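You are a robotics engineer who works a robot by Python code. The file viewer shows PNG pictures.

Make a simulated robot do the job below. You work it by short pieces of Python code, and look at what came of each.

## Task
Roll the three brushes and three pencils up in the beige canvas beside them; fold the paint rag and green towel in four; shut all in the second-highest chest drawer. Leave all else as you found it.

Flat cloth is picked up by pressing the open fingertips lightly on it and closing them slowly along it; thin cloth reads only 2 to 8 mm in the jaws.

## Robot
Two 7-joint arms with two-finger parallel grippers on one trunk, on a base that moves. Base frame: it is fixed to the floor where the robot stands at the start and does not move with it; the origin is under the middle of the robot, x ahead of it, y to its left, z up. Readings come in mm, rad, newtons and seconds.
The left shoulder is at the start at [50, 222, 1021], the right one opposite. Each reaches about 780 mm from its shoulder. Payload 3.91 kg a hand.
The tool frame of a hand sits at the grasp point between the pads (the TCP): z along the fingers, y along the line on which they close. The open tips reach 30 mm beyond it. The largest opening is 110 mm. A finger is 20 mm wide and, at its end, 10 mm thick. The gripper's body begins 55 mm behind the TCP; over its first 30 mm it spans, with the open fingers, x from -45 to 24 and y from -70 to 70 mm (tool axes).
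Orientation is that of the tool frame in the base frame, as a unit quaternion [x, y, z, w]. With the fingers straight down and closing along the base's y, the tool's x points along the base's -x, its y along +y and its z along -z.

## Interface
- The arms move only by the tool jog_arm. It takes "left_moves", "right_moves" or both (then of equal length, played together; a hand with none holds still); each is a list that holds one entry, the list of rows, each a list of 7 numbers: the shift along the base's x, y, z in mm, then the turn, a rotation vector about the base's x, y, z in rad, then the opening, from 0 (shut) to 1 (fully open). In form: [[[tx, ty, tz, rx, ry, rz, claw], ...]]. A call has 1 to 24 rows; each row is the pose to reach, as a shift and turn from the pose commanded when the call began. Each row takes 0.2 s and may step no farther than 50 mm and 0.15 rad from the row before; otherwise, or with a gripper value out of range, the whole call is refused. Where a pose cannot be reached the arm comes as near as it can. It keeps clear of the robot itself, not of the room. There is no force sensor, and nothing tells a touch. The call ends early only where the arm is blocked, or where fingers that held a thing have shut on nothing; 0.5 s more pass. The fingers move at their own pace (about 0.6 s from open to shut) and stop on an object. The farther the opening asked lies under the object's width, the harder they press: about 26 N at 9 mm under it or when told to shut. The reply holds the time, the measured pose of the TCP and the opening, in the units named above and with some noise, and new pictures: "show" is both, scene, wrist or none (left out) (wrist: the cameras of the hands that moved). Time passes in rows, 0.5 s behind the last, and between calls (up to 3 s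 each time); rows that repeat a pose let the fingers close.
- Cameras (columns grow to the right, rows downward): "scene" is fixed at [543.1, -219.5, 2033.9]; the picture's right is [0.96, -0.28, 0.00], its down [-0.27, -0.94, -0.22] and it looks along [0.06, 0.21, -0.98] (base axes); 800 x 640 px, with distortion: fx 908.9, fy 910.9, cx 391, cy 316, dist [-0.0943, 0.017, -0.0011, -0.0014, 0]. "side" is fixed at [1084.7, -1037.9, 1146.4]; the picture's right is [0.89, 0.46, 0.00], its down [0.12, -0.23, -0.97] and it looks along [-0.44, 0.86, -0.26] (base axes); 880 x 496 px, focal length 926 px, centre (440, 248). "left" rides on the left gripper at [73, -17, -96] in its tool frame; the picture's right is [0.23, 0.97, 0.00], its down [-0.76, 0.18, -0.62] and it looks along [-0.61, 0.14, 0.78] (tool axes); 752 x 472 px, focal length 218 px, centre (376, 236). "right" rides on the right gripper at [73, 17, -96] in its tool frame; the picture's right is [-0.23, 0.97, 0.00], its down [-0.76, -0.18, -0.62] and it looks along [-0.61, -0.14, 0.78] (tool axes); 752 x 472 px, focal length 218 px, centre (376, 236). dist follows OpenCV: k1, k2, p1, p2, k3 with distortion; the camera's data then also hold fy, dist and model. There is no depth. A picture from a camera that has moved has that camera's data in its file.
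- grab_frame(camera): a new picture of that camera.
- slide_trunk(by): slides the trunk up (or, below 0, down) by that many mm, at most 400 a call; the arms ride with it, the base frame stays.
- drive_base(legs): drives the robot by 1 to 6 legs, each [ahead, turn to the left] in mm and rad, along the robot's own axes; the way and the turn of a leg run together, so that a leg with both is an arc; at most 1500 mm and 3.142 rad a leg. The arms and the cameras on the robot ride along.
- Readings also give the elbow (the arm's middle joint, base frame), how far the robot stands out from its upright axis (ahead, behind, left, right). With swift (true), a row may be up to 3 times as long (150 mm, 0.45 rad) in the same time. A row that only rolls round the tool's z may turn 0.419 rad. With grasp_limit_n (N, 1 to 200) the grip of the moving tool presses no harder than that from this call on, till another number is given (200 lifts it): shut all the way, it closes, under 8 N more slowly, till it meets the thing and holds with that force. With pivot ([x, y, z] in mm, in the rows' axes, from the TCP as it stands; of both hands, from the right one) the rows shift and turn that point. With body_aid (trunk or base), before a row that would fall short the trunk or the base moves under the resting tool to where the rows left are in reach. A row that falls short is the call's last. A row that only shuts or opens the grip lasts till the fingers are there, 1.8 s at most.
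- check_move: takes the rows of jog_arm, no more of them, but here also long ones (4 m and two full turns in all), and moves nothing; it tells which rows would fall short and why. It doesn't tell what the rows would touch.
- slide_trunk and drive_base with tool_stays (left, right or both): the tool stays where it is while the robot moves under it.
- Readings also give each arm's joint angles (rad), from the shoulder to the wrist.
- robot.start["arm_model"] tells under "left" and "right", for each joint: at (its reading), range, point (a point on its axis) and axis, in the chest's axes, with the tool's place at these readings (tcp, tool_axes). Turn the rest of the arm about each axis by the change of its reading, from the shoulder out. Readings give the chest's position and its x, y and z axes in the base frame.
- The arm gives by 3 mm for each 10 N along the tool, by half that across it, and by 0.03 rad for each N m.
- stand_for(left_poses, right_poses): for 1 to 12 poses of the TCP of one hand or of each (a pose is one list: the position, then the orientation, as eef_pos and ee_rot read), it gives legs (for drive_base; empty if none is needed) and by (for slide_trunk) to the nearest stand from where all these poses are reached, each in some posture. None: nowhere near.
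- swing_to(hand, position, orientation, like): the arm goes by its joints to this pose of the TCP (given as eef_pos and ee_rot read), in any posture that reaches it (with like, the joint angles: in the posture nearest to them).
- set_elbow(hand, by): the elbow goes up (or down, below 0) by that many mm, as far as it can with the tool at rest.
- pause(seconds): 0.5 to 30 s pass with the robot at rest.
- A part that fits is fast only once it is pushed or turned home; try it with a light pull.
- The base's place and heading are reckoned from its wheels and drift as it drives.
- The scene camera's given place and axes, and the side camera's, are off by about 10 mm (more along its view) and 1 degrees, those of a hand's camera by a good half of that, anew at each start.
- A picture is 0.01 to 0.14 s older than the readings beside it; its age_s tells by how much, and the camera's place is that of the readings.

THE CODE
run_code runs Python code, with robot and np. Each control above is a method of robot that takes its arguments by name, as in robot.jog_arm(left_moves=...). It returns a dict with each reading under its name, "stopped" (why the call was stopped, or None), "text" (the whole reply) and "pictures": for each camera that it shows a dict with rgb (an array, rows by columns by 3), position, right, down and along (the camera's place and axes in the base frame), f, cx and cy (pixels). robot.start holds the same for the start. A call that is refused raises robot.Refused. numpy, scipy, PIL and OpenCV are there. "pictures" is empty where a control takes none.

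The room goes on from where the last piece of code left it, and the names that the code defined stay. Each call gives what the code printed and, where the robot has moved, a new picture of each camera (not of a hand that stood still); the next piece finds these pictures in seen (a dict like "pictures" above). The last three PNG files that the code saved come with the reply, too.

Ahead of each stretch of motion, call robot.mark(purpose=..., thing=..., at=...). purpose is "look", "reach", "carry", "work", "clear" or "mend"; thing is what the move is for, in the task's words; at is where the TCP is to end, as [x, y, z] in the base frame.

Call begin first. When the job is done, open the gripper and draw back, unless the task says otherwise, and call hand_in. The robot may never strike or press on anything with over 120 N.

Request:
begin()

```text
The code runs in /workdir/runs/start0.
clock: 0.0
left_eef_pos: [466.1, 166.1, 905.6]
left_ee_rot: [0.0, 1.0, 0.0, 0.0]
left_finger_gap: 110.2
left_joint angles: [1.696, 0.675, -1.499, 1.651, 1.682, -1.712, 0.988]
left_elbow: [293.0, 393.0, 1053.0]
right_eef_pos: [381.4, -132.7, 969.4]
right_ee_rot: [0.001, 1.0, -0.001, 0.0]
right_finger_gap: 110.2
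right_joint angles: [1.969, 0.689, -1.574, 1.913, -1.196, 1.702, -1.894]
right_elbow: [273.0, -396.0, 1115.0]
trunk travel left (down, up): [-263.0, 220.0]
robot x, y, heading: [-0.9, 0.1, 0.005]
stands out: [510.0, 290.0, 460.0, 450.0]
chest position: [-0.0, -0.0, 1020.9]
chest axes: [[1.0, 0.0, 0.0], [0.0, 1.0, 0.0], [0.0, 0.0, 1.0]]
at 0 s; pictures: scene, right, left, side
```

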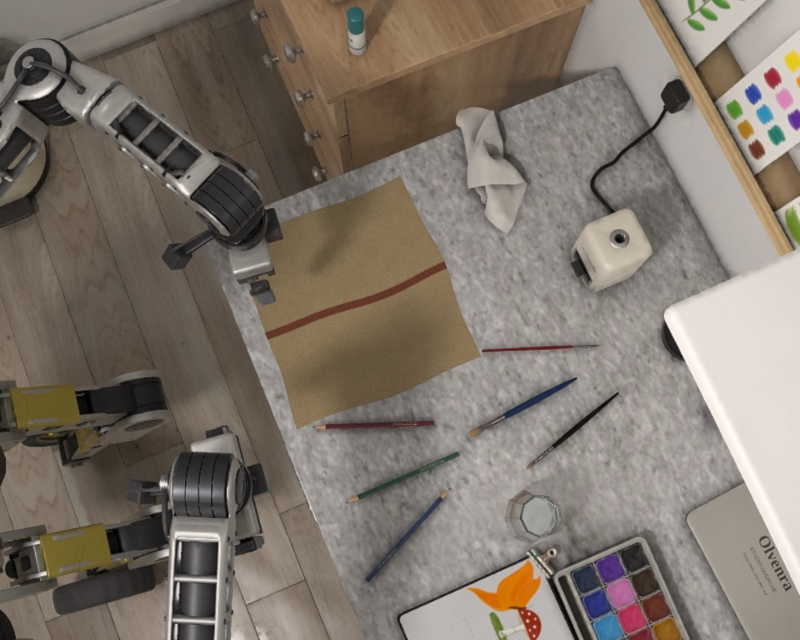

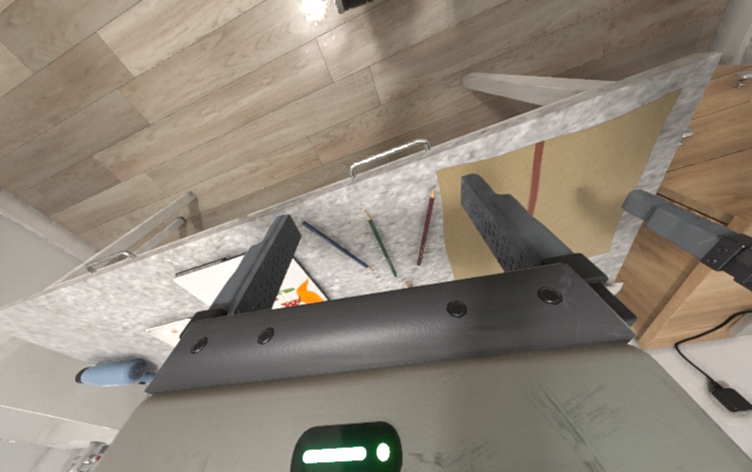

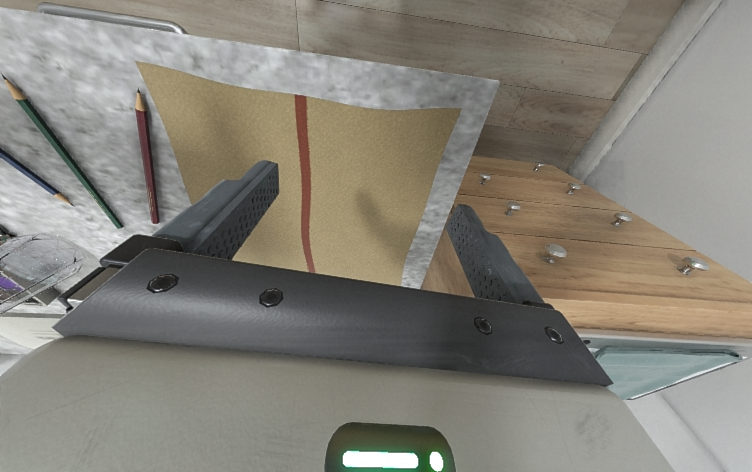

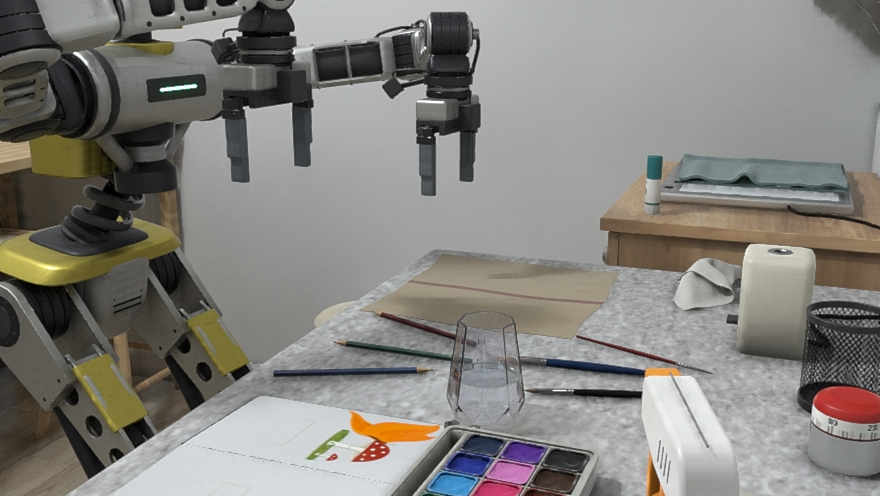

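```python
import numpy as np, cv2, json
from PIL import Image
S=robot.start
print(S.keys())
for k,v in S.items():
    if k not in('pictures','text'): print(k, v)
for c,p in S['pictures'].items():
    print(c,{k:(v if k!='rgb' else v.shape) for k,v in p.items()})
def save(name,rgb,scale=1,box=None):
    im=Image.fromarray(rgb)
    if box: im=im.crop(box)
    if scale!=1: im=im.resize((int(im.width*scale),int(im.height*scale)),Image.LANCZOS)
    im.save(name)
save('a.png',S['pictures']['scene']['rgb'],2)
save('b.png',S['pictures']['side']['rgb'],4,(560,120,880,320))
save('c.png',S['pictures']['left']['rgb'],2)
print([m for m in dir(robot) if not m.startswith('_')])
```

```text
dict_keys(['stopped', 'text', 'clock', 'left_eef_pos', 'left_ee_rot', 'left_finger_gap', 'left_joint angles', 'left_elbow', 'right_eef_pos', 'right_ee_rot', 'right_finger_gap', 'right_joint angles', 'right_elbow', 'trunk travel left (down, up)', 'robot x, y, heading', 'stands out', 'chest position', 'chest axes', 'pictures', 'arm_model'])
stopped None
clock 0.0
left_eef_pos [466.1, 166.1, 905.6]
left_ee_rot [0.0, 1.0, 0.0, 0.0]
left_finger_gap 110.2
left_joint angles [1.696, 0.675, -1.499, 1.651, 1.682, -1.712, 0.988]
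left_elbow [293.0, 393.0, 1053.0]
right_eef_pos [381.4, -132.7, 969.4]
right_ee_rot [0.001, 1.0, -0.001, 0.0]
right_finger_gap 110.2
right_joint angles [1.969, 0.689, -1.574, 1.913, -1.196, 1.702, -1.894]
right_elbow [273.0, -396.0, 1115.0]
trunk travel left (down, up) [-263.0, 220.0]
robot x, y, heading [-0.9, 0.1, 0.005]
stands out [510.0, 290.0, 460.0, 450.0]
chest position [-0.0, -0.0, 1020.9]
chest axes [[1.0, 0.0, 0.0], [0.0, 1.0, 0.0], [0.0, 0.0, 1.0]]
arm_model {'left': {'at': [1.69646, 0.67597, -1.49976, 1.65161, 1.68215, -1.7113, 0.98716], 'range': [[-1.15192, 2.96706], [-0.40143, 2.56563], [-2.56563, 2.56563], [0.03491, 2.51327], [-2.86234, 2.86234], [-2.00713, 2.00713], [-3.00197, 3.00197]], 'point': [[50.0, 157.8, 0.0], [50.0, 222.2, 0.0], [119.1, 278.1, 8.7], [292.5, 392.9, 32.1], [359.3, 327.9, 47.2], [466.1, 166.1, 74.7], [466.1, 166.1, 19.7]], 'axis': [[0.0, -1.0, 0.0], [-0.1254, 0.0, 0.9921], [-0.774, -0.6256, -0.0978], [0.1691, -0.0554, -0.984], [-0.5457, 0.8261, -0.1403], [-0.8344, -0.5511, 0.0006], [0.0004, 0.0005, 1.0]], 'slides': [False, False, False, False, False, False, False], 'tcp': [466.1, 166.1, -115.3], 'tool_axes': [[-1.0, -0.0001, 0.0004], [-0.0001, 1.0, -0.0005], [-0.0004, -0.0005, -1.0]]}, 'right': {'at': [1.96908, 0.6901, -1.57411, 1.91288, -1.19538, 1.70239, -1.89333], 'range': [[-1.15192, 2.96706], [-0.40143, 2.56563], [-2.56563, 2.56563], [0.03491, 2.51327], [-2.86234, 2.86234], [-2.00713, 2.00713], [-3.00197, 3.00197]], 'point': [[50.0, -157.8, 0.0], [50.0, -222.2, 0.0], [113.5, -279.1, 26.7], [273.3, -396.3, 93.9], [319.7, -316.4, 113.1], [381.5, -132.3, 138.4], [381.5, -132.4, 83.4]], 'axis': [[0.0, -1.0, 0.0], [0.3879, 0.0, -0.9217], [0.7108, -0.6366, 0.2991], [-0.3859, 0.0025, 0.9225], [0.3155, 0.94, 0.1294], [-0.948, 0.3182, -0.0001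], [-0.0005, -0.0017, -1.0]], 'slides': [False, False, False, False, False, False, False], 'tcp': [381.4, -132.7, -51.6], 'tool_axes': [[-1.0, 0.0013, 0.0005], [0.0013, 1.0, -0.0017], [-0.0005, -0.0017, -1.0]]}}
scene {'position': array([ 543.1, -219.5, 2033.9]), 'right': array([ 0.9596, -0.2815,  0.    ]), 'down': array([-0.2745, -0.9358, -0.2214]), 'along': array([ 0.0623,  0.2124, -0.9752]), 'f': 908.9, 'cx': 391.0, 'cy': 316.0, 'fy': 910.9, 'dist': array([-0.0943,  0.017 , -0.0011, -0.0014,  0.    ]), 'model': 'radial', 'age_s': 0.032, 'rgb': (640, 800, 3)}
right {'position': array([ 309.1, -115.9, 1065.4]), 'right': array([ 0.228 ,  0.9737, -0.0029]), 'down': array([ 0.7632, -0.1769,  0.6214]), 'along': array([ 0.6045, -0.1439, -0.7834]), 'f': 217.6, 'cx': 376.0, 'cy': 236.0, 'age_s': 0.02, 'rgb': (472, 752, 3)}
left {'position': array([ 393.6,  148.3, 1000. ]), 'right': array([-2.275e-01,  9.738e-01, -5.000e-04]), 'down': array([0.7632, 0.1785, 0.621 ]), 'along': array([ 0.6048,  0.1409, -0.7839]), 'f': 217.6, 'cx': 376.0, 'cy': 236.0, 'age_s': 0.024, 'rgb': (472, 752, 3)}
side {'position': array([ 1084.7, -1037.9,  1146.4]), 'right': array([0.8879, 0.4601, 0.    ]), 'down': array([ 0.1181, -0.2279, -0.9665]), 'along': array([-0.4447,  0.8581, -0.2567]), 'f': 925.5, 'cx': 440.0, 'cy': 248.0, 'age_s': 0.025, 'rgb': (496, 880, 3)}
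['Refused', 'start']
at 0 s; pictures: a.png, b.png, c.png
```

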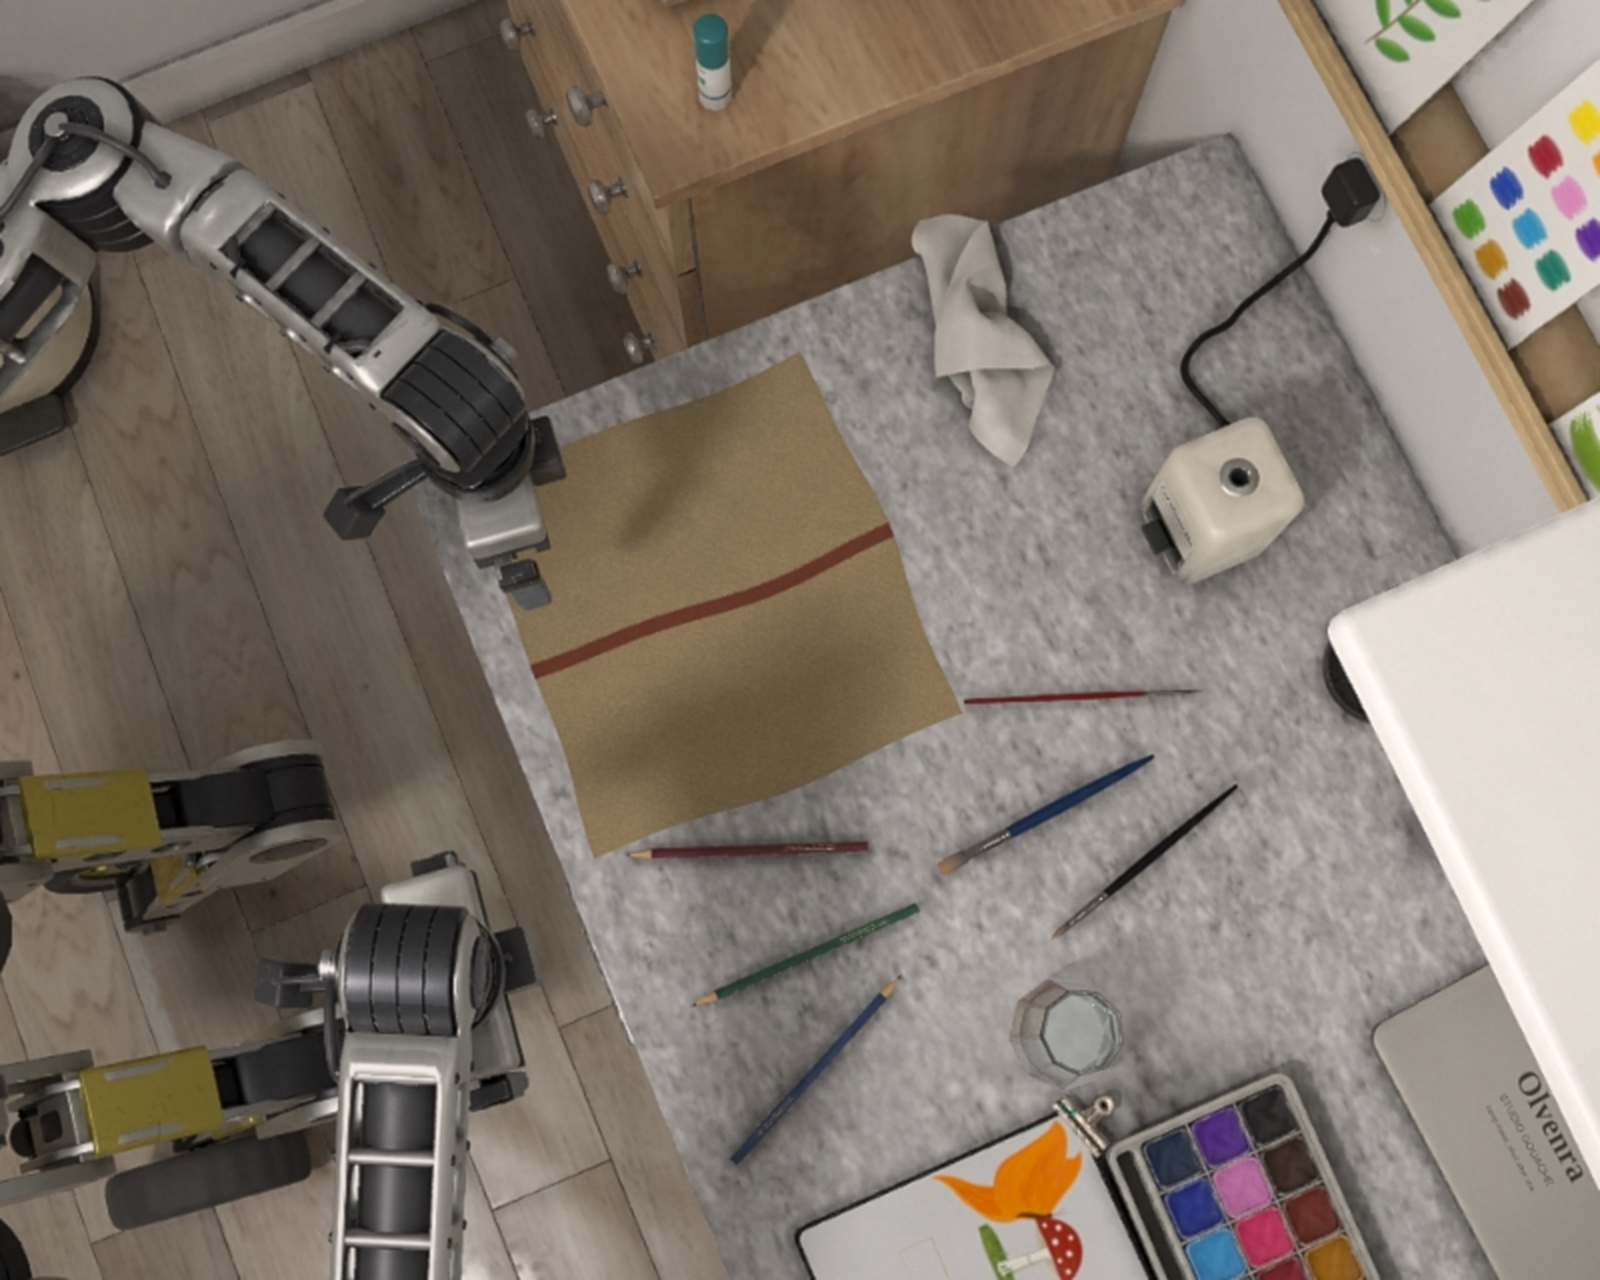

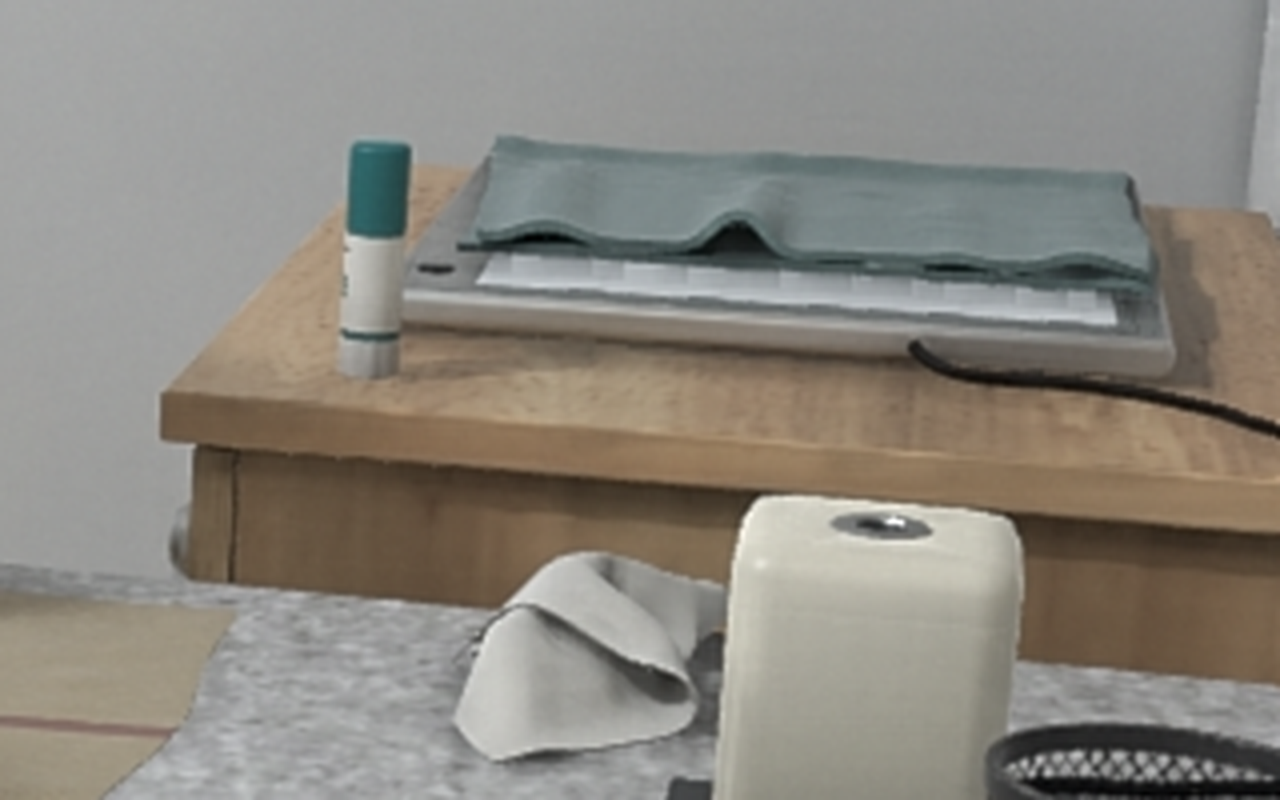

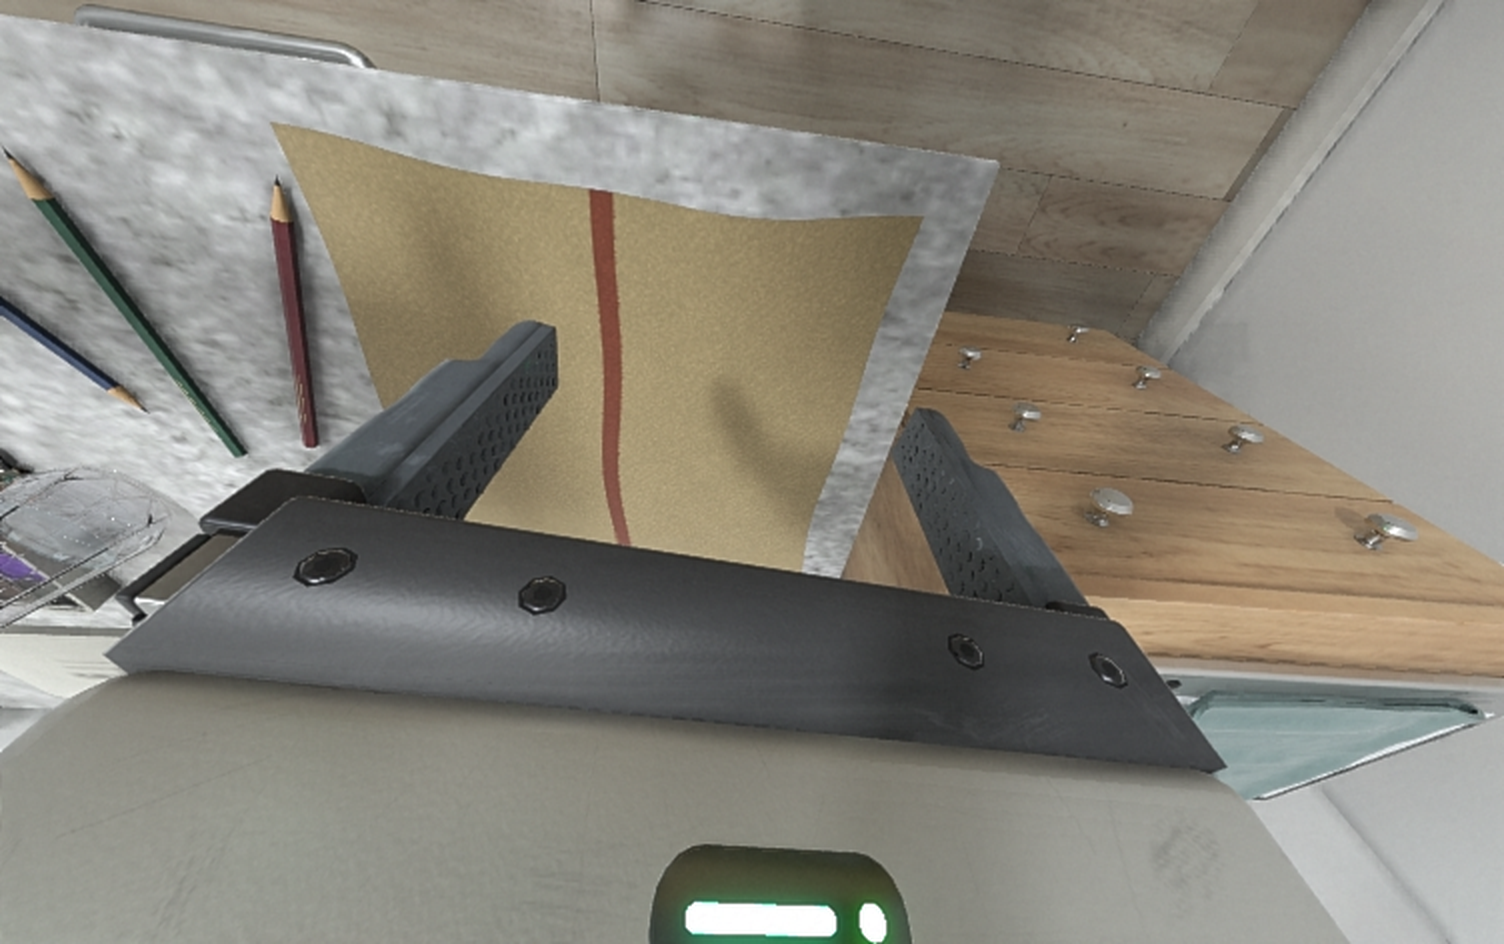

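```python
from scipy.spatial.transform import Rotation as Rot
from scipy.optimize import least_squares
def ray(p,u,v):
    fx=p['f']; fy=p.get('fy',fx)
    if 'dist' in p and p['dist'] is not None:
        K=np.array([[fx,0,p['cx']],[0,fy,p['cy']],[0,0,1.]])
        x,y=cv2.undistortPoints(np.array([[[u,v]]],float),K,np.array(p['dist'],float))[0,0]
    else:
        x=(u-p['cx'])/fx; y=(v-p['cy'])/fy
    d=x*np.array(p['right'])+y*np.array(p['down'])+np.array(p['along'])
    return np.array(p['position'],float), d/np.linalg.norm(d)
def onz(p,u,v,z):
    o,d=ray(p,u,v); return o+d*(z-o[2])/d[2]
def onplane(p,u,v,ax,val):
    o,d=ray(p,u,v); return o+d*(val-o[ax])/d[ax]
def proj(p,P):
    P=np.array(P,float)-np.array(p['position'])
    x=P@np.array(p['right']);y=P@np.array(p['down']);z=P@np.array(p['along'])
    x=x/z;y=y/z
    if 'dist' in p and p['dist'] is not None:
        k1,k2,p1,p2,k3=p['dist']; r2=x*x+y*y
        f=1+k1*r2+k2*r2*r2+k3*r2**3
        x,y=x*f+2*p1*x*y+p2*(r2+2*x*x), y*f+p1*(r2+2*y*y)+2*p2*x*y
    return np.array([p['cx']+p['f']*x,p['cy']+p.get('fy',p['f'])*y]).T
def tri(obs):
    A=np.zeros((3,3));b=np.zeros(3);R=[]
    for p,u,v in obs:
        o,d=ray(p,u,v);M=np.eye(3)-np.outer(d,d);A+=M;b+=M@o;R.append((o,M))
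    X=np.linalg.solve(A,b)
    return X,[round(float(np.linalg.norm(M@(X-o))),1) for o,M in R]
np.set_printoptions(precision=1,suppress=True)
P0=S['pictures']; sc,sd,lf,rt=P0['scene'],P0['side'],P0['left'],P0['right']
pts={
'canvas near right':[(sc,297.5,428.5),(sd,359,310),(lf,135.5,61.5),(rt,437,169)],
'canvas far right':[(sc,481,356.5),(sd,574,338)],
'canvas far left':[(sc,400.5,176),(sd,619,272)],
'canvas near left':[(sd,441,254),(lf,461,108),(rt,680,88)],
'stripe near':[(sc,267,335),(sd,410,281),(lf,300.5,95),(rt,539,141)],
'stripe far':[(sc,445,265.5),(sd,603,303)],
'desk corner':[(sd,435,249),(lf,499.5,80.5),(rt,722,53)],
'red pencil tip':[(sc,313.5,427.5),(sd,372,312),(lf,138.5,88),(rt,435,184)],
'red pencil end':[(sc,434,423),(lf,155.5,222),(rt,419,265)],
'green tip':[(sc,346.5,502),(sd,333,342),(lf,2,74),(rt,365,209)],
'green end':[(sc,459,454),(lf,120,227),(rt,396,276)],
'blue tip':[(sc,450.5,488),(sd,433,370),(lf,73.5,206),(rt,376,272)],
'blue end':[(sc,367.5,580.5),(sd,274,373),(rt,303,222)],
'chest top corner':[(sc,329,101),(sd,600.5,218.5)],
'glue top':[(sc,355.5,13),(sd,655,156)],
'knob1':[(sc,290,52),(lf,555,252),(sd,604,256)],
'knob2':[(sc,299,97),(lf,512.5,207)],
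'knob3':[(sc,308,137),(lf,485,177)],
}
for k,o in pts.items():
    print(k,*tri(o))
```

```text
canvas near right [449.  -57.5 752.2] [4.1, 6.1, 8.6, 0.9]
canvas far right [738.1 -31.2 753. ] [6.6, 6.6]
canvas far left [705.  263.8 754.6] [6.4, 6.4]
canvas near left [415.2 241.  748.5] [8.7, 7.1, 4.6]
stripe near [442.9  84.7 750.1] [2.8, 10.0, 9.6, 2.8]
stripe far [728.3 112.3 753.8] [6.7, 6.7]
desk corner [388.  267.5 747.5] [10.4, 9.2, 4.4]
red pencil tip [471.1 -62.3 753.8] [4.3, 6.9, 9.6, 0.7]
red pencil end [ 635.9 -106.8  755.5] [3.7, 7.2, 4.0]
green tip [ 487.7 -176.8  754.8] [3.9, 6.1, 10.3, 1.4]
green end [ 656.7 -157.9  756.2] [3.7, 7.7, 4.6]
blue tip [ 634.6 -197.9  755.4] [1.3, 5.5, 10.9, 6.4]
blue end [ 490.3 -287.1  755.8] [0.7, 1.4, 1.8]
chest top corner [632.4 389.  803. ] [7.6, 7.6]
glue top [697.5 460.7 900.1] [7.7, 7.7]
knob1 [595.4 545.8 694.2] [3.7, 4.8, 6.7]
knob2 [593.1 548.4 521.7] [1.5, 1.5]
knob3 [594.6 556.4 327.4] [1.6, 1.6]
at 0 s; pictures: none, as the robot has not moved
```

```python
from PIL import ImageDraw
def crop(name,p,box,scale,marks=(),grid=10,gain=1.0):
    rgb=p['rgb'] if isinstance(p,dict) else p
    if gain!=1: rgb=np.clip(rgb.astype(float)*gain,0,255).astype(np.uint8)
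    im=Image.fromarray(rgb).crop(box); im=im.resize((int(im.width*scale),int(im.height*scale)),Image.BICUBIC)
    d=ImageDraw.Draw(im)
    if grid:
        for u in range((box[0]//grid+1)*grid,box[2],grid):
            x=(u+0.5-box[0])*scale; d.line([(x,0),(x,8)],fill=(255,255,0)); d.text((x+2,8),str(u),fill=(255,255,0))
        for v in range((box[1]//grid+1)*grid,box[3],grid):
            y=(v+0.5-box[1])*scale; d.line([(0,y),(8,y)],fill=(255,255,0)); d.text((10,y-5),str(v),fill=(255,255,0))
    for m in marks:
        x=(m[0]+0.5-box[0])*scale;y=(m[1]+0.5-box[1])*scale
        d.line([(x-5,y),(x+5,y)],fill=(255,0,0));d.line([(x,y-5),(x,y+5)],fill=(255,0,0))
    if name: im.save(name)
    return im
def toolpts(r,h,L):
    R=Rot.from_quat(r[h+'_ee_rot']); return np.array(r[h+'_eef_pos'])+R.apply(np.array(L,float))
def tips(r,h):
    g=r[h+'_finger_gap']/2
    return toolpts(r,h,[[sx*10,sy*(g+t),30] for sy in(-1,1) for t in (0,10) for sx in(-1,1)])
def stack(name,ims,vert=False):
    if vert:
        W=max(i.width for i in ims);H=sum(i.height for i in ims)
    else:
        W=sum(i.width for i in ims);H=max(i.height for i in ims)
    o=Image.new('RGB',(W,H));k=0
    for i in ims:
        o.paste(i,(0,k) if vert else (k,0));k+=i.height if vert else i.width
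    o.save(name); return o
T=np.vstack([tips(S,'left'),tips(S,'right')])
crop('a.png',sd,(200,130,500,220),5,proj(sd,T))
stack('b.png',[crop(None,lf,(230,140,510,260),5,proj(lf,T[:8])),crop(None,rt,(250,160,530,280),5,proj(rt,T[8:]))],True)
crop('c.png',sc,(430,90,550,250),7)
print(tri([(sc,165,405),(sd,243,378)]))
for uv in [(222,245),(297,460),(365,635)]: print(onz(sc,*uv,750))
for uv in [(280,203),(618,67),(728,277)]: print(onz(sc,*uv,750))
```

```text
(array([217.4,  37.9, 576.9]), [34.0, 34.0])
[415.5 233.6 750. ]
[ 440.4 -101.2  750. ]
[ 466.7 -355.3  750. ]
[514.7 272.5 750. ]
[1078.8  342.6  750. ]
[1121.8  -24.1  750. ]
at 0 s; pictures: a.png, b.png, c.png
```

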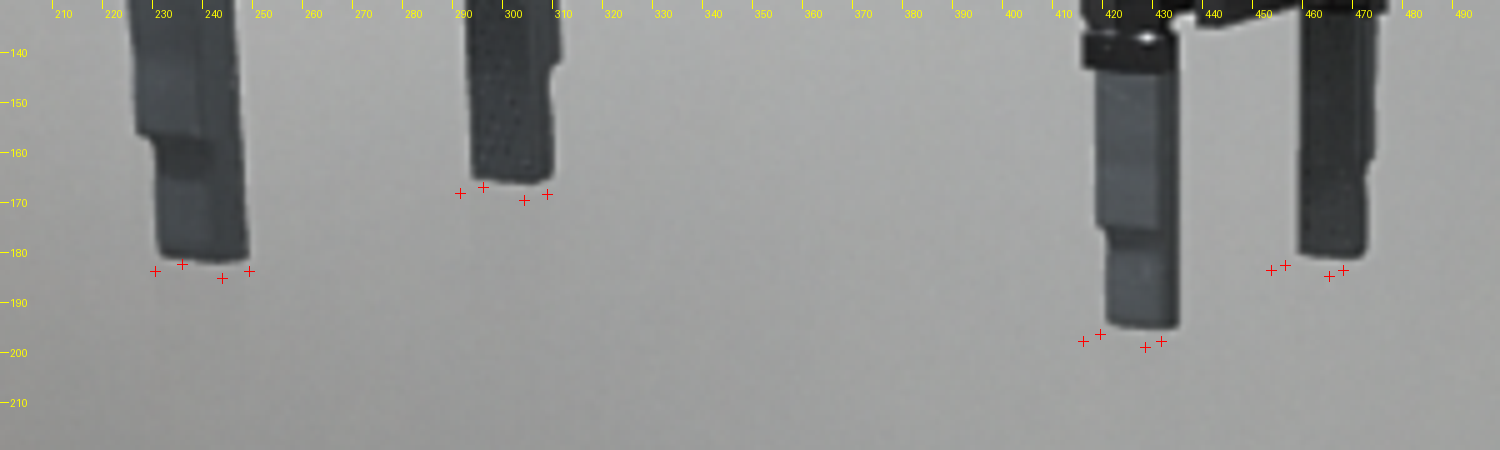

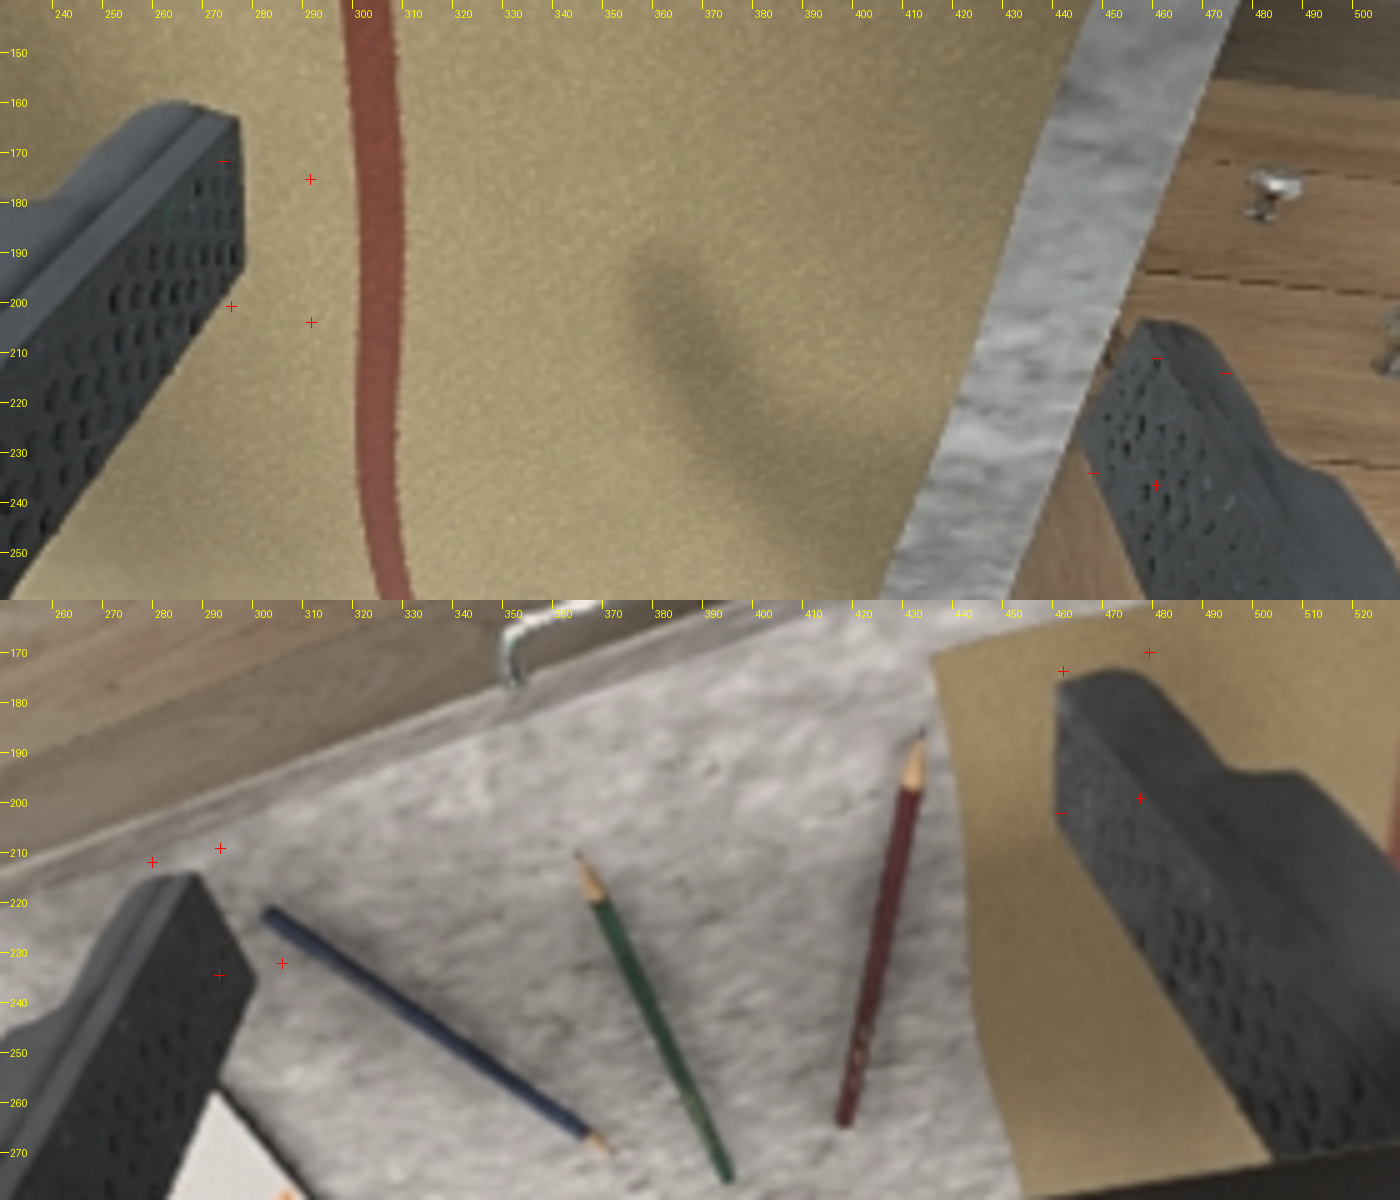

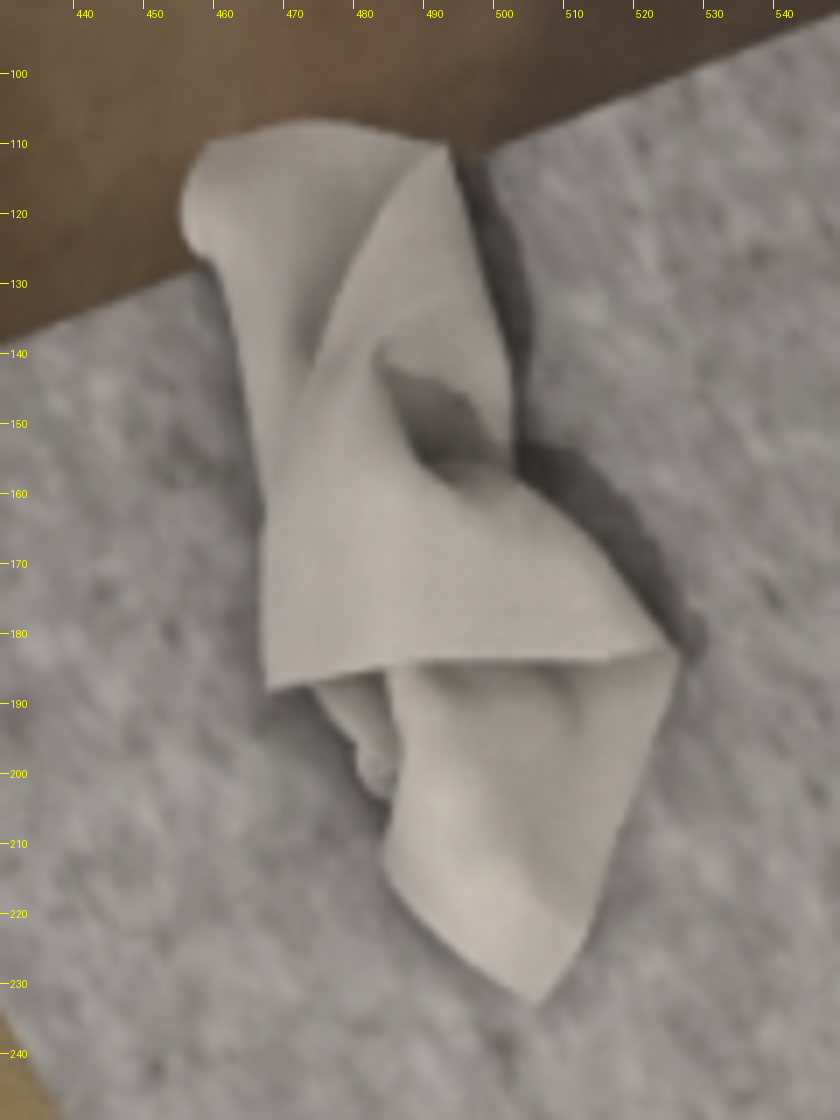

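```python
def tiles(name,items,half=12,scale=8,cols=7):
    W=2*half*scale
    rows=(len(items)+cols-1)//cols
    o=Image.new('RGB',(W*cols+4*cols,(W+4)*rows))
    for i,(lab,p,u,v) in enumerate(items):
        u0,v0=int(round(u)),int(round(v))
        im=crop(None,p,(u0-half,v0-half,u0+half,v0+half),scale,[(u,v)],grid=0)
        ImageDraw.Draw(im).text((2,2),f"{lab[:18]}\n{u:.1f},{v:.1f}",fill=(255,255,0))
        o.paste(im,((i%cols)*(W+4),(i//cols)*(W+4)))
    o.save(name)
items=[(k,)+t for k,o in pts.items() for t in o]
tiles('a.png',items[:28]); tiles('b.png',items[28:])
crop('c.png',sc,(210,190,310,320),8,proj(sc,T[:8]))
```

```text
at 0 s; pictures: a.png, b.png, c.png
```

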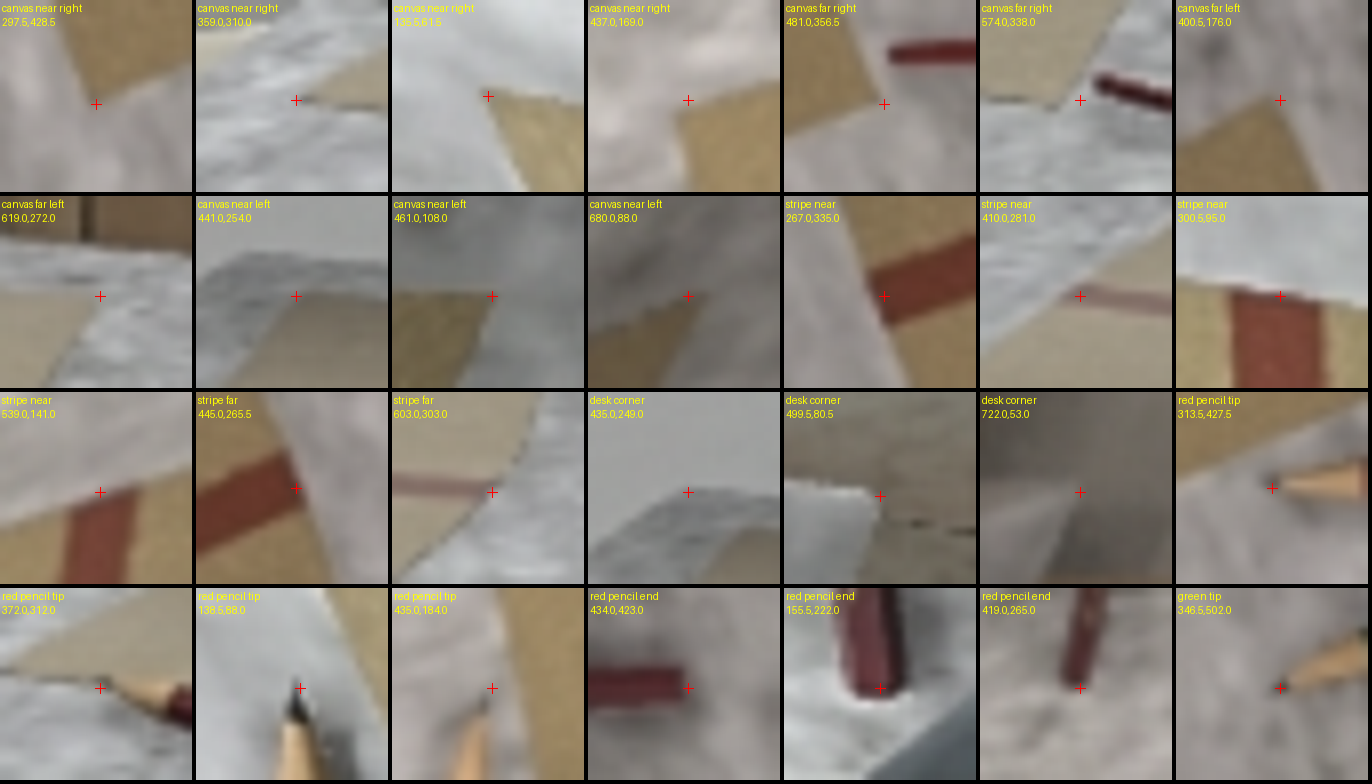

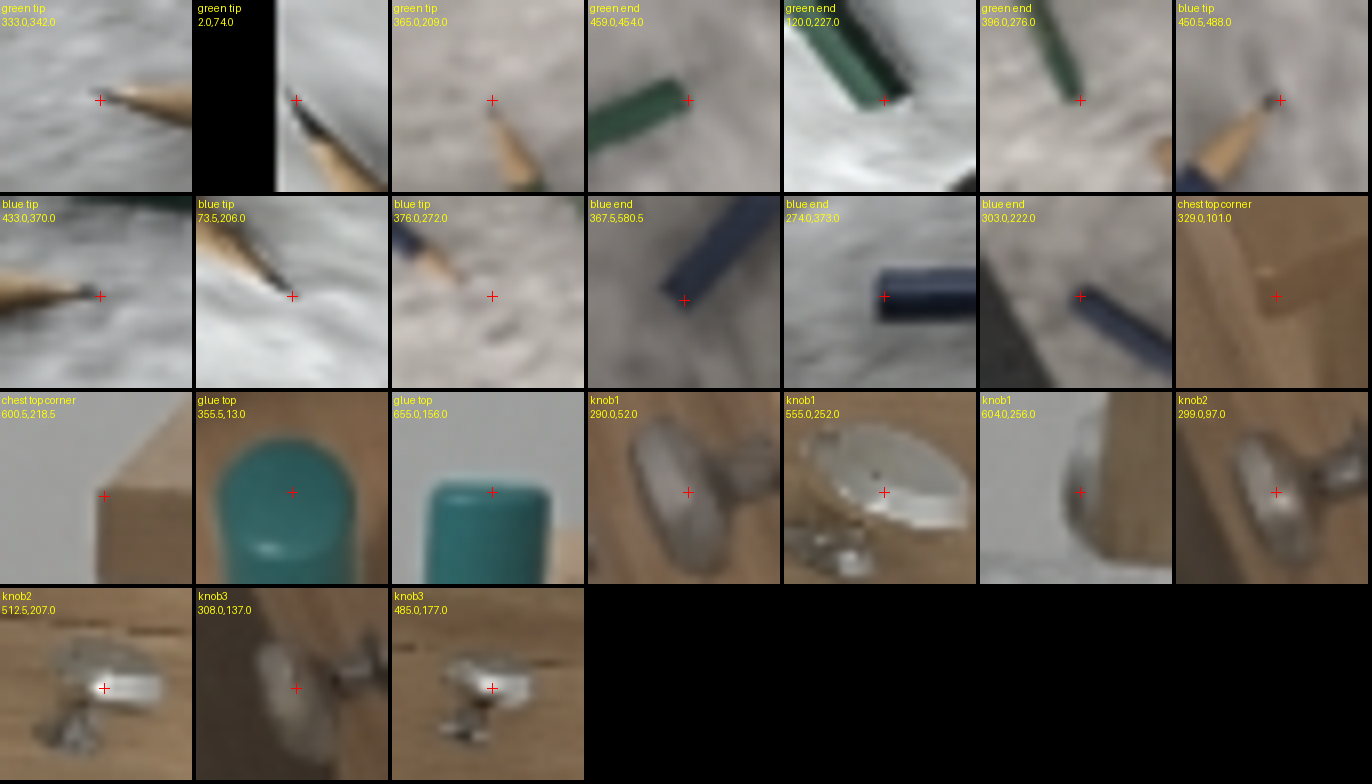

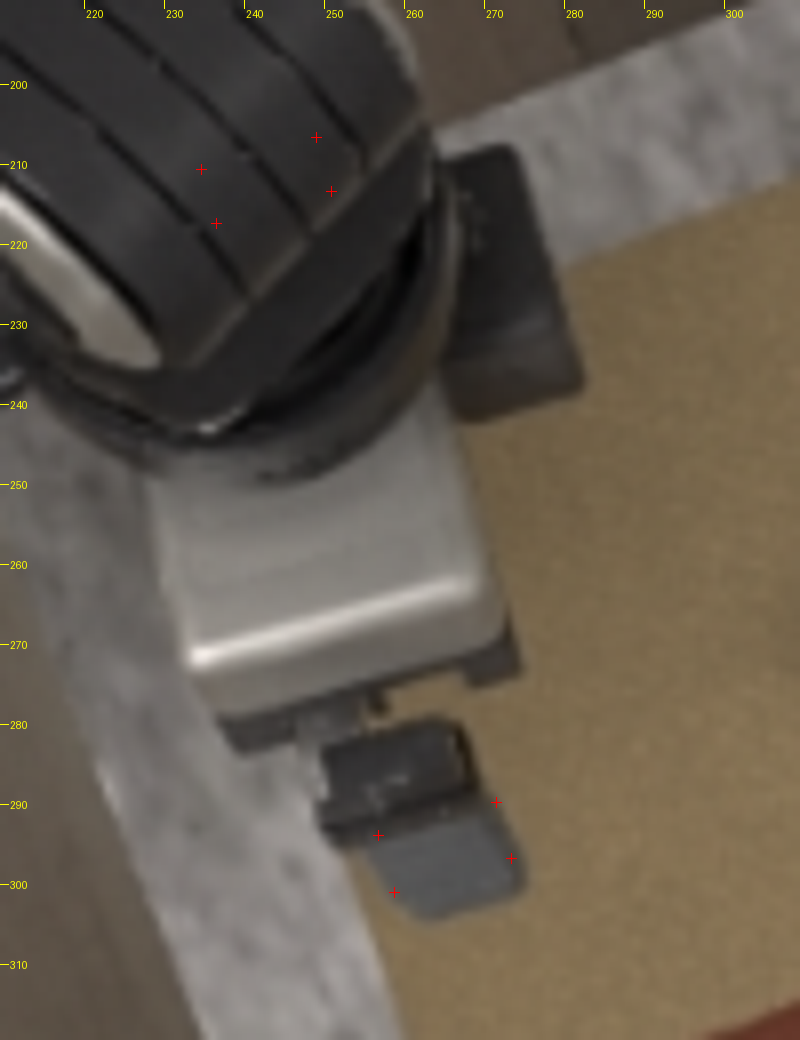

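```python
CAL={c:np.zeros(6) for c in('scene','side','left','right')}
def fix(p,name,cal=None):
    c=(cal or CAL)[name]
    R=np.array([p['right'],p['down'],p['along']],float).T
    U,_,Vt=np.linalg.svd(R);R=U@Vt
    q=dict(p); q['position']=np.array(p['position'],float)+R@c[:3]
    R2=R@Rot.from_rotvec(c[3:]).as_matrix()
    q['right'],q['down'],q['along']=R2.T
    return q
sc_,sd_,lf_,rt_=('scene',sc),('side',sd),('left',lf),('right',rt)
# free points: name -> (height over desk or None, obs)
FP={
'cNR':(1.5,[(sc_,297.2,428.7),(sd_,359,310.2),(lf_,135.4,61.3),(rt_,435.6,170.8)]),
'cFR':(1.5,[(sc_,480.5,356.2),(sd_,571,339)]),
'cFL':(1.5,[(sc_,400.2,175.5),(sd_,619.5,272)]),
'cNL':(1.5,[(sd_,441,253.7),(lf_,461.3,107.6),(rt_,682.5,87.6)]),
'sN':(1.5,[(sc_,266,335.3),(sd_,409,280.5),(lf_,300,94.8),(rt_,540,141.2)]),
'sF':(1.5,[(sc_,445,264.8),(sd_,603,303)]),
'dc':(0,[(sd_,435,248.7),(lf_,499.5,80),(rt_,722,52)]),
'rt':(3.6,[(sc_,313,427),(sd_,371.7,311),(lf_,138,87),(rt_,434.2,185)]),
're':(3.6,[(sc_,433.5,422.7),(lf_,154.8,222),(rt_,418.2,264.3)]),
'gt':(3.6,[(sc_,346.3,502),(sd_,332.3,341.3),(lf_,1,73),(rt_,364.7,209.8)]),
'ge':(3.6,[(sc_,458,453.5),(lf_,119.5,226.8),(rt_,395,275.5)]),
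'bt':(3.6,[(sc_,450,487.3),(sd_,433,369.5),(lf_,73.5,206),(rt_,372.8,270.5)]),
'be':(3.6,[(sc_,366.3,580.4),(sd_,273.2,373),(rt_,302.7,222)]),
'chc':(None,[(sc_,327,98),(sd_,599.7,217.8)]),
'glue':(None,[(sc_,354.8,13.5),(sd_,654.7,155.6)]),
'k1':(None,[(sc_,289.3,52.5),(lf_,555.3,250.5),(sd_,605.5,256)]),
'k2':(None,[(sc_,299,97.5),(lf_,512.8,205.5)]),
'k3':(None,[(sc_,308,138.5),(lf_,484.8,176.3)]),
}
def tp(r,h,l): return toolpts(r,h,[l])[0]
KP=[ # known points
(lf_,tp(S,'left',[10,-55,30]),277.3,163),(lf_,tp(S,'left',[-10,-55,30]),278.5,193.5),
(lf_,tp(S,'left',[10,55,30]),457,203.8),(lf_,tp(S,'left',[-10,55,30]),445.5,226.5),
(rt_,tp(S,'right',[10,-55,30]),289,214.5),(rt_,tp(S,'right',[-10,-55,30]),301,236),
(rt_,tp(S,'right',[10,55,30]),461,176.3),(rt_,tp(S,'right',[-10,55,30]),460.5,204),
(sd_,tp(S,'right',[0,-60,30]),240.3,181.3),(sd_,tp(S,'right',[0,60,30]),302,165.4),
(sd_,tp(S,'left',[0,-60,30]),428.2,194.7),(sd_,tp(S,'left',[0,60,30]),466,180.4),
(sc_,tp(S,'left',[0,-65,30]),268,302.7),
]
ZT_meas=None
def BA(verbose=True):
    global CAL,ZT,PTS
    names=list(FP);cn=['scene','side','left','right']
    x0=[CAL[c] for c in cn]+[[750.]]+[tri([(fix(o[0][1],o[0][0]),o[1],o[2]) for o in FP[n][1]])[0] if len(FP[n][1])>1 else onz(fix(FP[n][1][0][0][1],FP[n][1][0][0][0]),*FP[n][1][0][1:],750) for n in names]
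    x0=np.concatenate(x0)
    def res(x,det=False):
        cal={c:x[6*i:6*i+6] for i,c in enumerate(cn)};zt=x[24];r=[];D={}
        for c in cn:
            s=(8,8,12,.012,.012,.012) if c in('scene','side') else (4,4,5,.01,.01,.01)
            r+=list(cal[c]/np.array(s))
        cache={}
        def F(cp):
            k=id(cp[1])
            if k not in cache: cache[k]=fix(cp[1],cp[0],cal)
            return cache[k]
        for i,n in enumerate(names):
            X=x[25+3*i:28+3*i];h,obs=FP[n]
            if h is not None: r.append((X[2]-zt-h)/0.7)
            for cp,u,v in obs:
                e=proj(F(cp),X)-[u,v];r+=list(e/0.7);D.setdefault(n,[]).append(e.round(1).tolist())
        for j,(cp,X,u,v) in enumerate(KP):
            e=proj(F(cp),X)-[u,v];r+=list(e/(1.5 if cp[0] in('left','right') else 0.8));D['kp%d %s'%(j,cp[0])]=e.round(1).tolist()
        if ZT_meas is not None: r.append((zt-ZT_meas)/0.4)
        return D if det else np.array(r)
    s=least_squares(res,x0,loss='soft_l1',f_scale=2,x_scale='jac')
    CAL={c:s.x[6*i:6*i+6] for i,c in enumerate(cn)};ZT=s.x[24]
    PTS={n:s.x[25+3*i:28+3*i] for i,n in enumerate(names)}
    print('cost',s.cost,'ZT',ZT)
    for c in cn: print(c,CAL[c][:3],np.degrees(CAL[c][3:]).round(2).tolist())
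    if verbose:
        for k,v in res(s.x,True).items(): print(k,PTS.get(k,''),v)
BA()
```

```text
cost 21.297680959249796 ZT 748.5928109710183
scene [ 0.5 -7.8 -6.8] [-0.13, -0.13, 0.08]
side [ 4.5  2.6 19. ] [-0.02, -0.48, 0.11]
left [4.4 4.1 7.4] [-0.36, 0.21, -0.36]
right [-0.4 -1.6  2.8] [0.38, 0.81, 0.59]
cNR [450.1 -53.6 749.7] [[0.1, -0.2], [0.8, -0.1], [-0.3, -0.3], [0.1, -0.0]]
cFR [731.8 -28.  749.8] [[0.3, -0.0], [-0.2, -0.4]]
cFL [699.  270.2 750.1] [[0.1, -0.1], [-0.2, 0.0]]
cNL [414.9 243.9 750.1] [[0.7, -0.3], [-0.1, -0.3], [-0.1, -0.0]]
sN [441.7  89.3 750. ] [[-0.0, 0.1], [-0.6, 0.2], [0.1, 0.2], [0.3, 0.3]]
sF [723.2 117.5 750.1] [[0.5, -0.4], [-0.5, 0.1]]
dc [386.9 268.9 748.5] [[-1.3, 0.0], [0.1, 0.5], [0.0, -0.1]]
rt [470.9 -57.6 752.2] [[-1.0, -0.1], [0.0, 0.5], [-0.3, 0.6], [0.1, -0.2]]
re [ 638.2 -100.7  752.2] [[0.1, 0.0], [0.0, -0.2], [0.1, 0.2]]
gt [ 487.9 -172.7  752.5] [[-0.8, 0.5], [-0.1, 0.2], [0.1, 0.5], [-0.1, -0.3]]
ge [ 659.  -151.9  752.3] [[0.2, -0.1], [-0.1, -0.2], [0.1, -0.1]]
bt [ 634.2 -193.7  752.3] [[0.1, -0.2], [0.1, 0.1], [-0.1, -0.5], [0.3, 0.3]]
be [ 486.3 -282.3  752.5] [[-0.1, -0.2], [0.2, 0.3], [-0.4, -0.2]]
chc [623.4 401.  797.9] [[-0.1, 0.0], [0.1, -0.0]]
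glue [689.9 467.9 895. ] [[0.1, -0.1], [-0.2, 0.0]]
k1 [591.4 548.3 693.3] [[-0.4, 0.6], [0.2, 0.0], [0.9, -0.1]]
k2 [592.2 550.3 526.7] [[0.1, 0.1], [0.2, -0.0]]
k3 [591.5 546.  354.7] [[-0.1, -0.1], [-0.1, -0.0]]
kp0 left  [0.9, -0.7]
kp1 left  [0.9, 0.0]
kp2 left  [0.8, -1.2]
kp3 left  [-1.1, 0.8]
kp4 right  [-0.0, -1.1]
kp5 right  [1.1, 0.6]
kp6 right  [-0.9, -0.1]
kp7 right  [-0.6, 0.9]
kp8 side  [0.2, -0.8]
kp9 side  [0.1, -0.4]
kp10 side  [-0.0, 0.1]
kp11 side  [-0.2, 0.2]
kp12 scene  [0.5, 0.3]
at 0 s; pictures: none, as the robot has not moved
```

```python
def ortho(name,p,xr,yr,z,res=1.0,marks=(),grid=50,gain=1.0):
    # picture: up = +x, left = +y
    xs=np.arange(xr[1],xr[0],-res); ys=np.arange(yr[1],yr[0],-res)
    X,Y=np.meshgrid(xs,ys,indexing='ij')
    Pw=np.stack([X.ravel(),Y.ravel(),np.full(X.size,z)],1)
    uv=proj(p,Pw).reshape(X.shape+(2,)).astype(np.float32)
    front=((Pw-p['position'])@p['along']).reshape(X.shape)>1
    uv[~front]=-10
    out=cv2.remap(p['rgb'],uv[...,0],uv[...,1],cv2.INTER_CUBIC)
    if gain!=1: out=np.clip(out*float(gain),0,255).astype(np.uint8)
    im=Image.fromarray(out);d=ImageDraw.Draw(im,'RGBA')
    if grid:
        for x in range(int(np.ceil(xr[0]/grid))*grid,int(xr[1]),grid):
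            r=(xr[1]-x)/res;d.line([(0,r),(im.width,r)],fill=(0,255,255,60));d.text((2,r-11),f'x{x}',fill=(255,255,0))
        for y in range(int(np.ceil(yr[0]/grid))*grid,int(yr[1]),grid):
            c=(yr[1]-y)/res;d.line([(c,0),(c,im.height)],fill=(0,255,255,60));d.text((c+2,2),f'y{y}',fill=(255,255,0))
    for m in marks:
        r=(xr[1]-m[0])/res;c=(yr[1]-m[1])/res
        d.line([(c-5,r),(c+5,r)],fill=(255,0,0));d.line([(c,r-5),(c,r+5)],fill=(255,0,0))
    if name: im.save(name)
    return im
SC,SD,LF,RT=fix(sc,'scene'),fix(sd,'side'),fix(lf,'left'),fix(rt,'right')
ortho('a.png',SC,(300,1150),(-500,450),ZT+2,0.7)
crop('b.png',sc,(0,350,290,640),4,grid=20,gain=1.3)
crop('c.png',sd,(0,200,360,496),4,grid=20,gain=1.3)
for n,uv in dict(rb0=(482.5,350.5),rb1=(601,345),bb0=(577,378.5),bb1=(470,434.5),kb0=(618.5,393),kb1=(527.5,468.5)).items(): print(n,onz(SC,*uv,ZT+3.5))
print('desk edge',[onz(SC,*uv,ZT) for uv in [(222,286),(297,460),(365,635),(280,203),(618,67),(728,277)]])
for n,uv in dict(a=(653,174.5),b=(878,176)).items(): print(n,onz(SD,*uv,798))
print([onz(SD,*uv,815) for uv in [(684,154),(842,163),(848,192),(675,181)]])
for uv in [(693,264),(622,218),(573,187),(538,165)]: print(onplane(LF,*uv,0,592))
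```

```text
rb0 [736.3 -21.1 752.1]
rb1 [904.3 -62.5 752.1]
bb0 [854.8 -98.9 752.1]
bb1 [ 682.9 -131.3  752.1]
kb0 [ 905.7 -136.1  752.1]
kb1 [ 746.4 -200.2  752.1]
desk edge [array([397.9, 179.7, 748.6]), array([437.9, -96.3, 748.6]), array([ 464.2, -352.5,  748.6]), array([513.1, 279.9, 748.6]), array([1080.4,  349.2,  748.6]), array([1123.6,  -19.6,  748.6])]
a [595.6 823.5 798. ]
b [1001.6 1008.2  798. ]
[array([ 613.3, 1006.5,  815. ]), array([ 930.8, 1034.2,  815. ]), array([968.7, 716.7, 815. ]), array([674.3, 683.9, 815. ])]
[592.  988.2 627.9]
[592.  993.6 427.9]
[592.  990.5 213.4]
[592.  985.1 -14.4]
at 0 s; pictures: a.png, b.png, c.png
```

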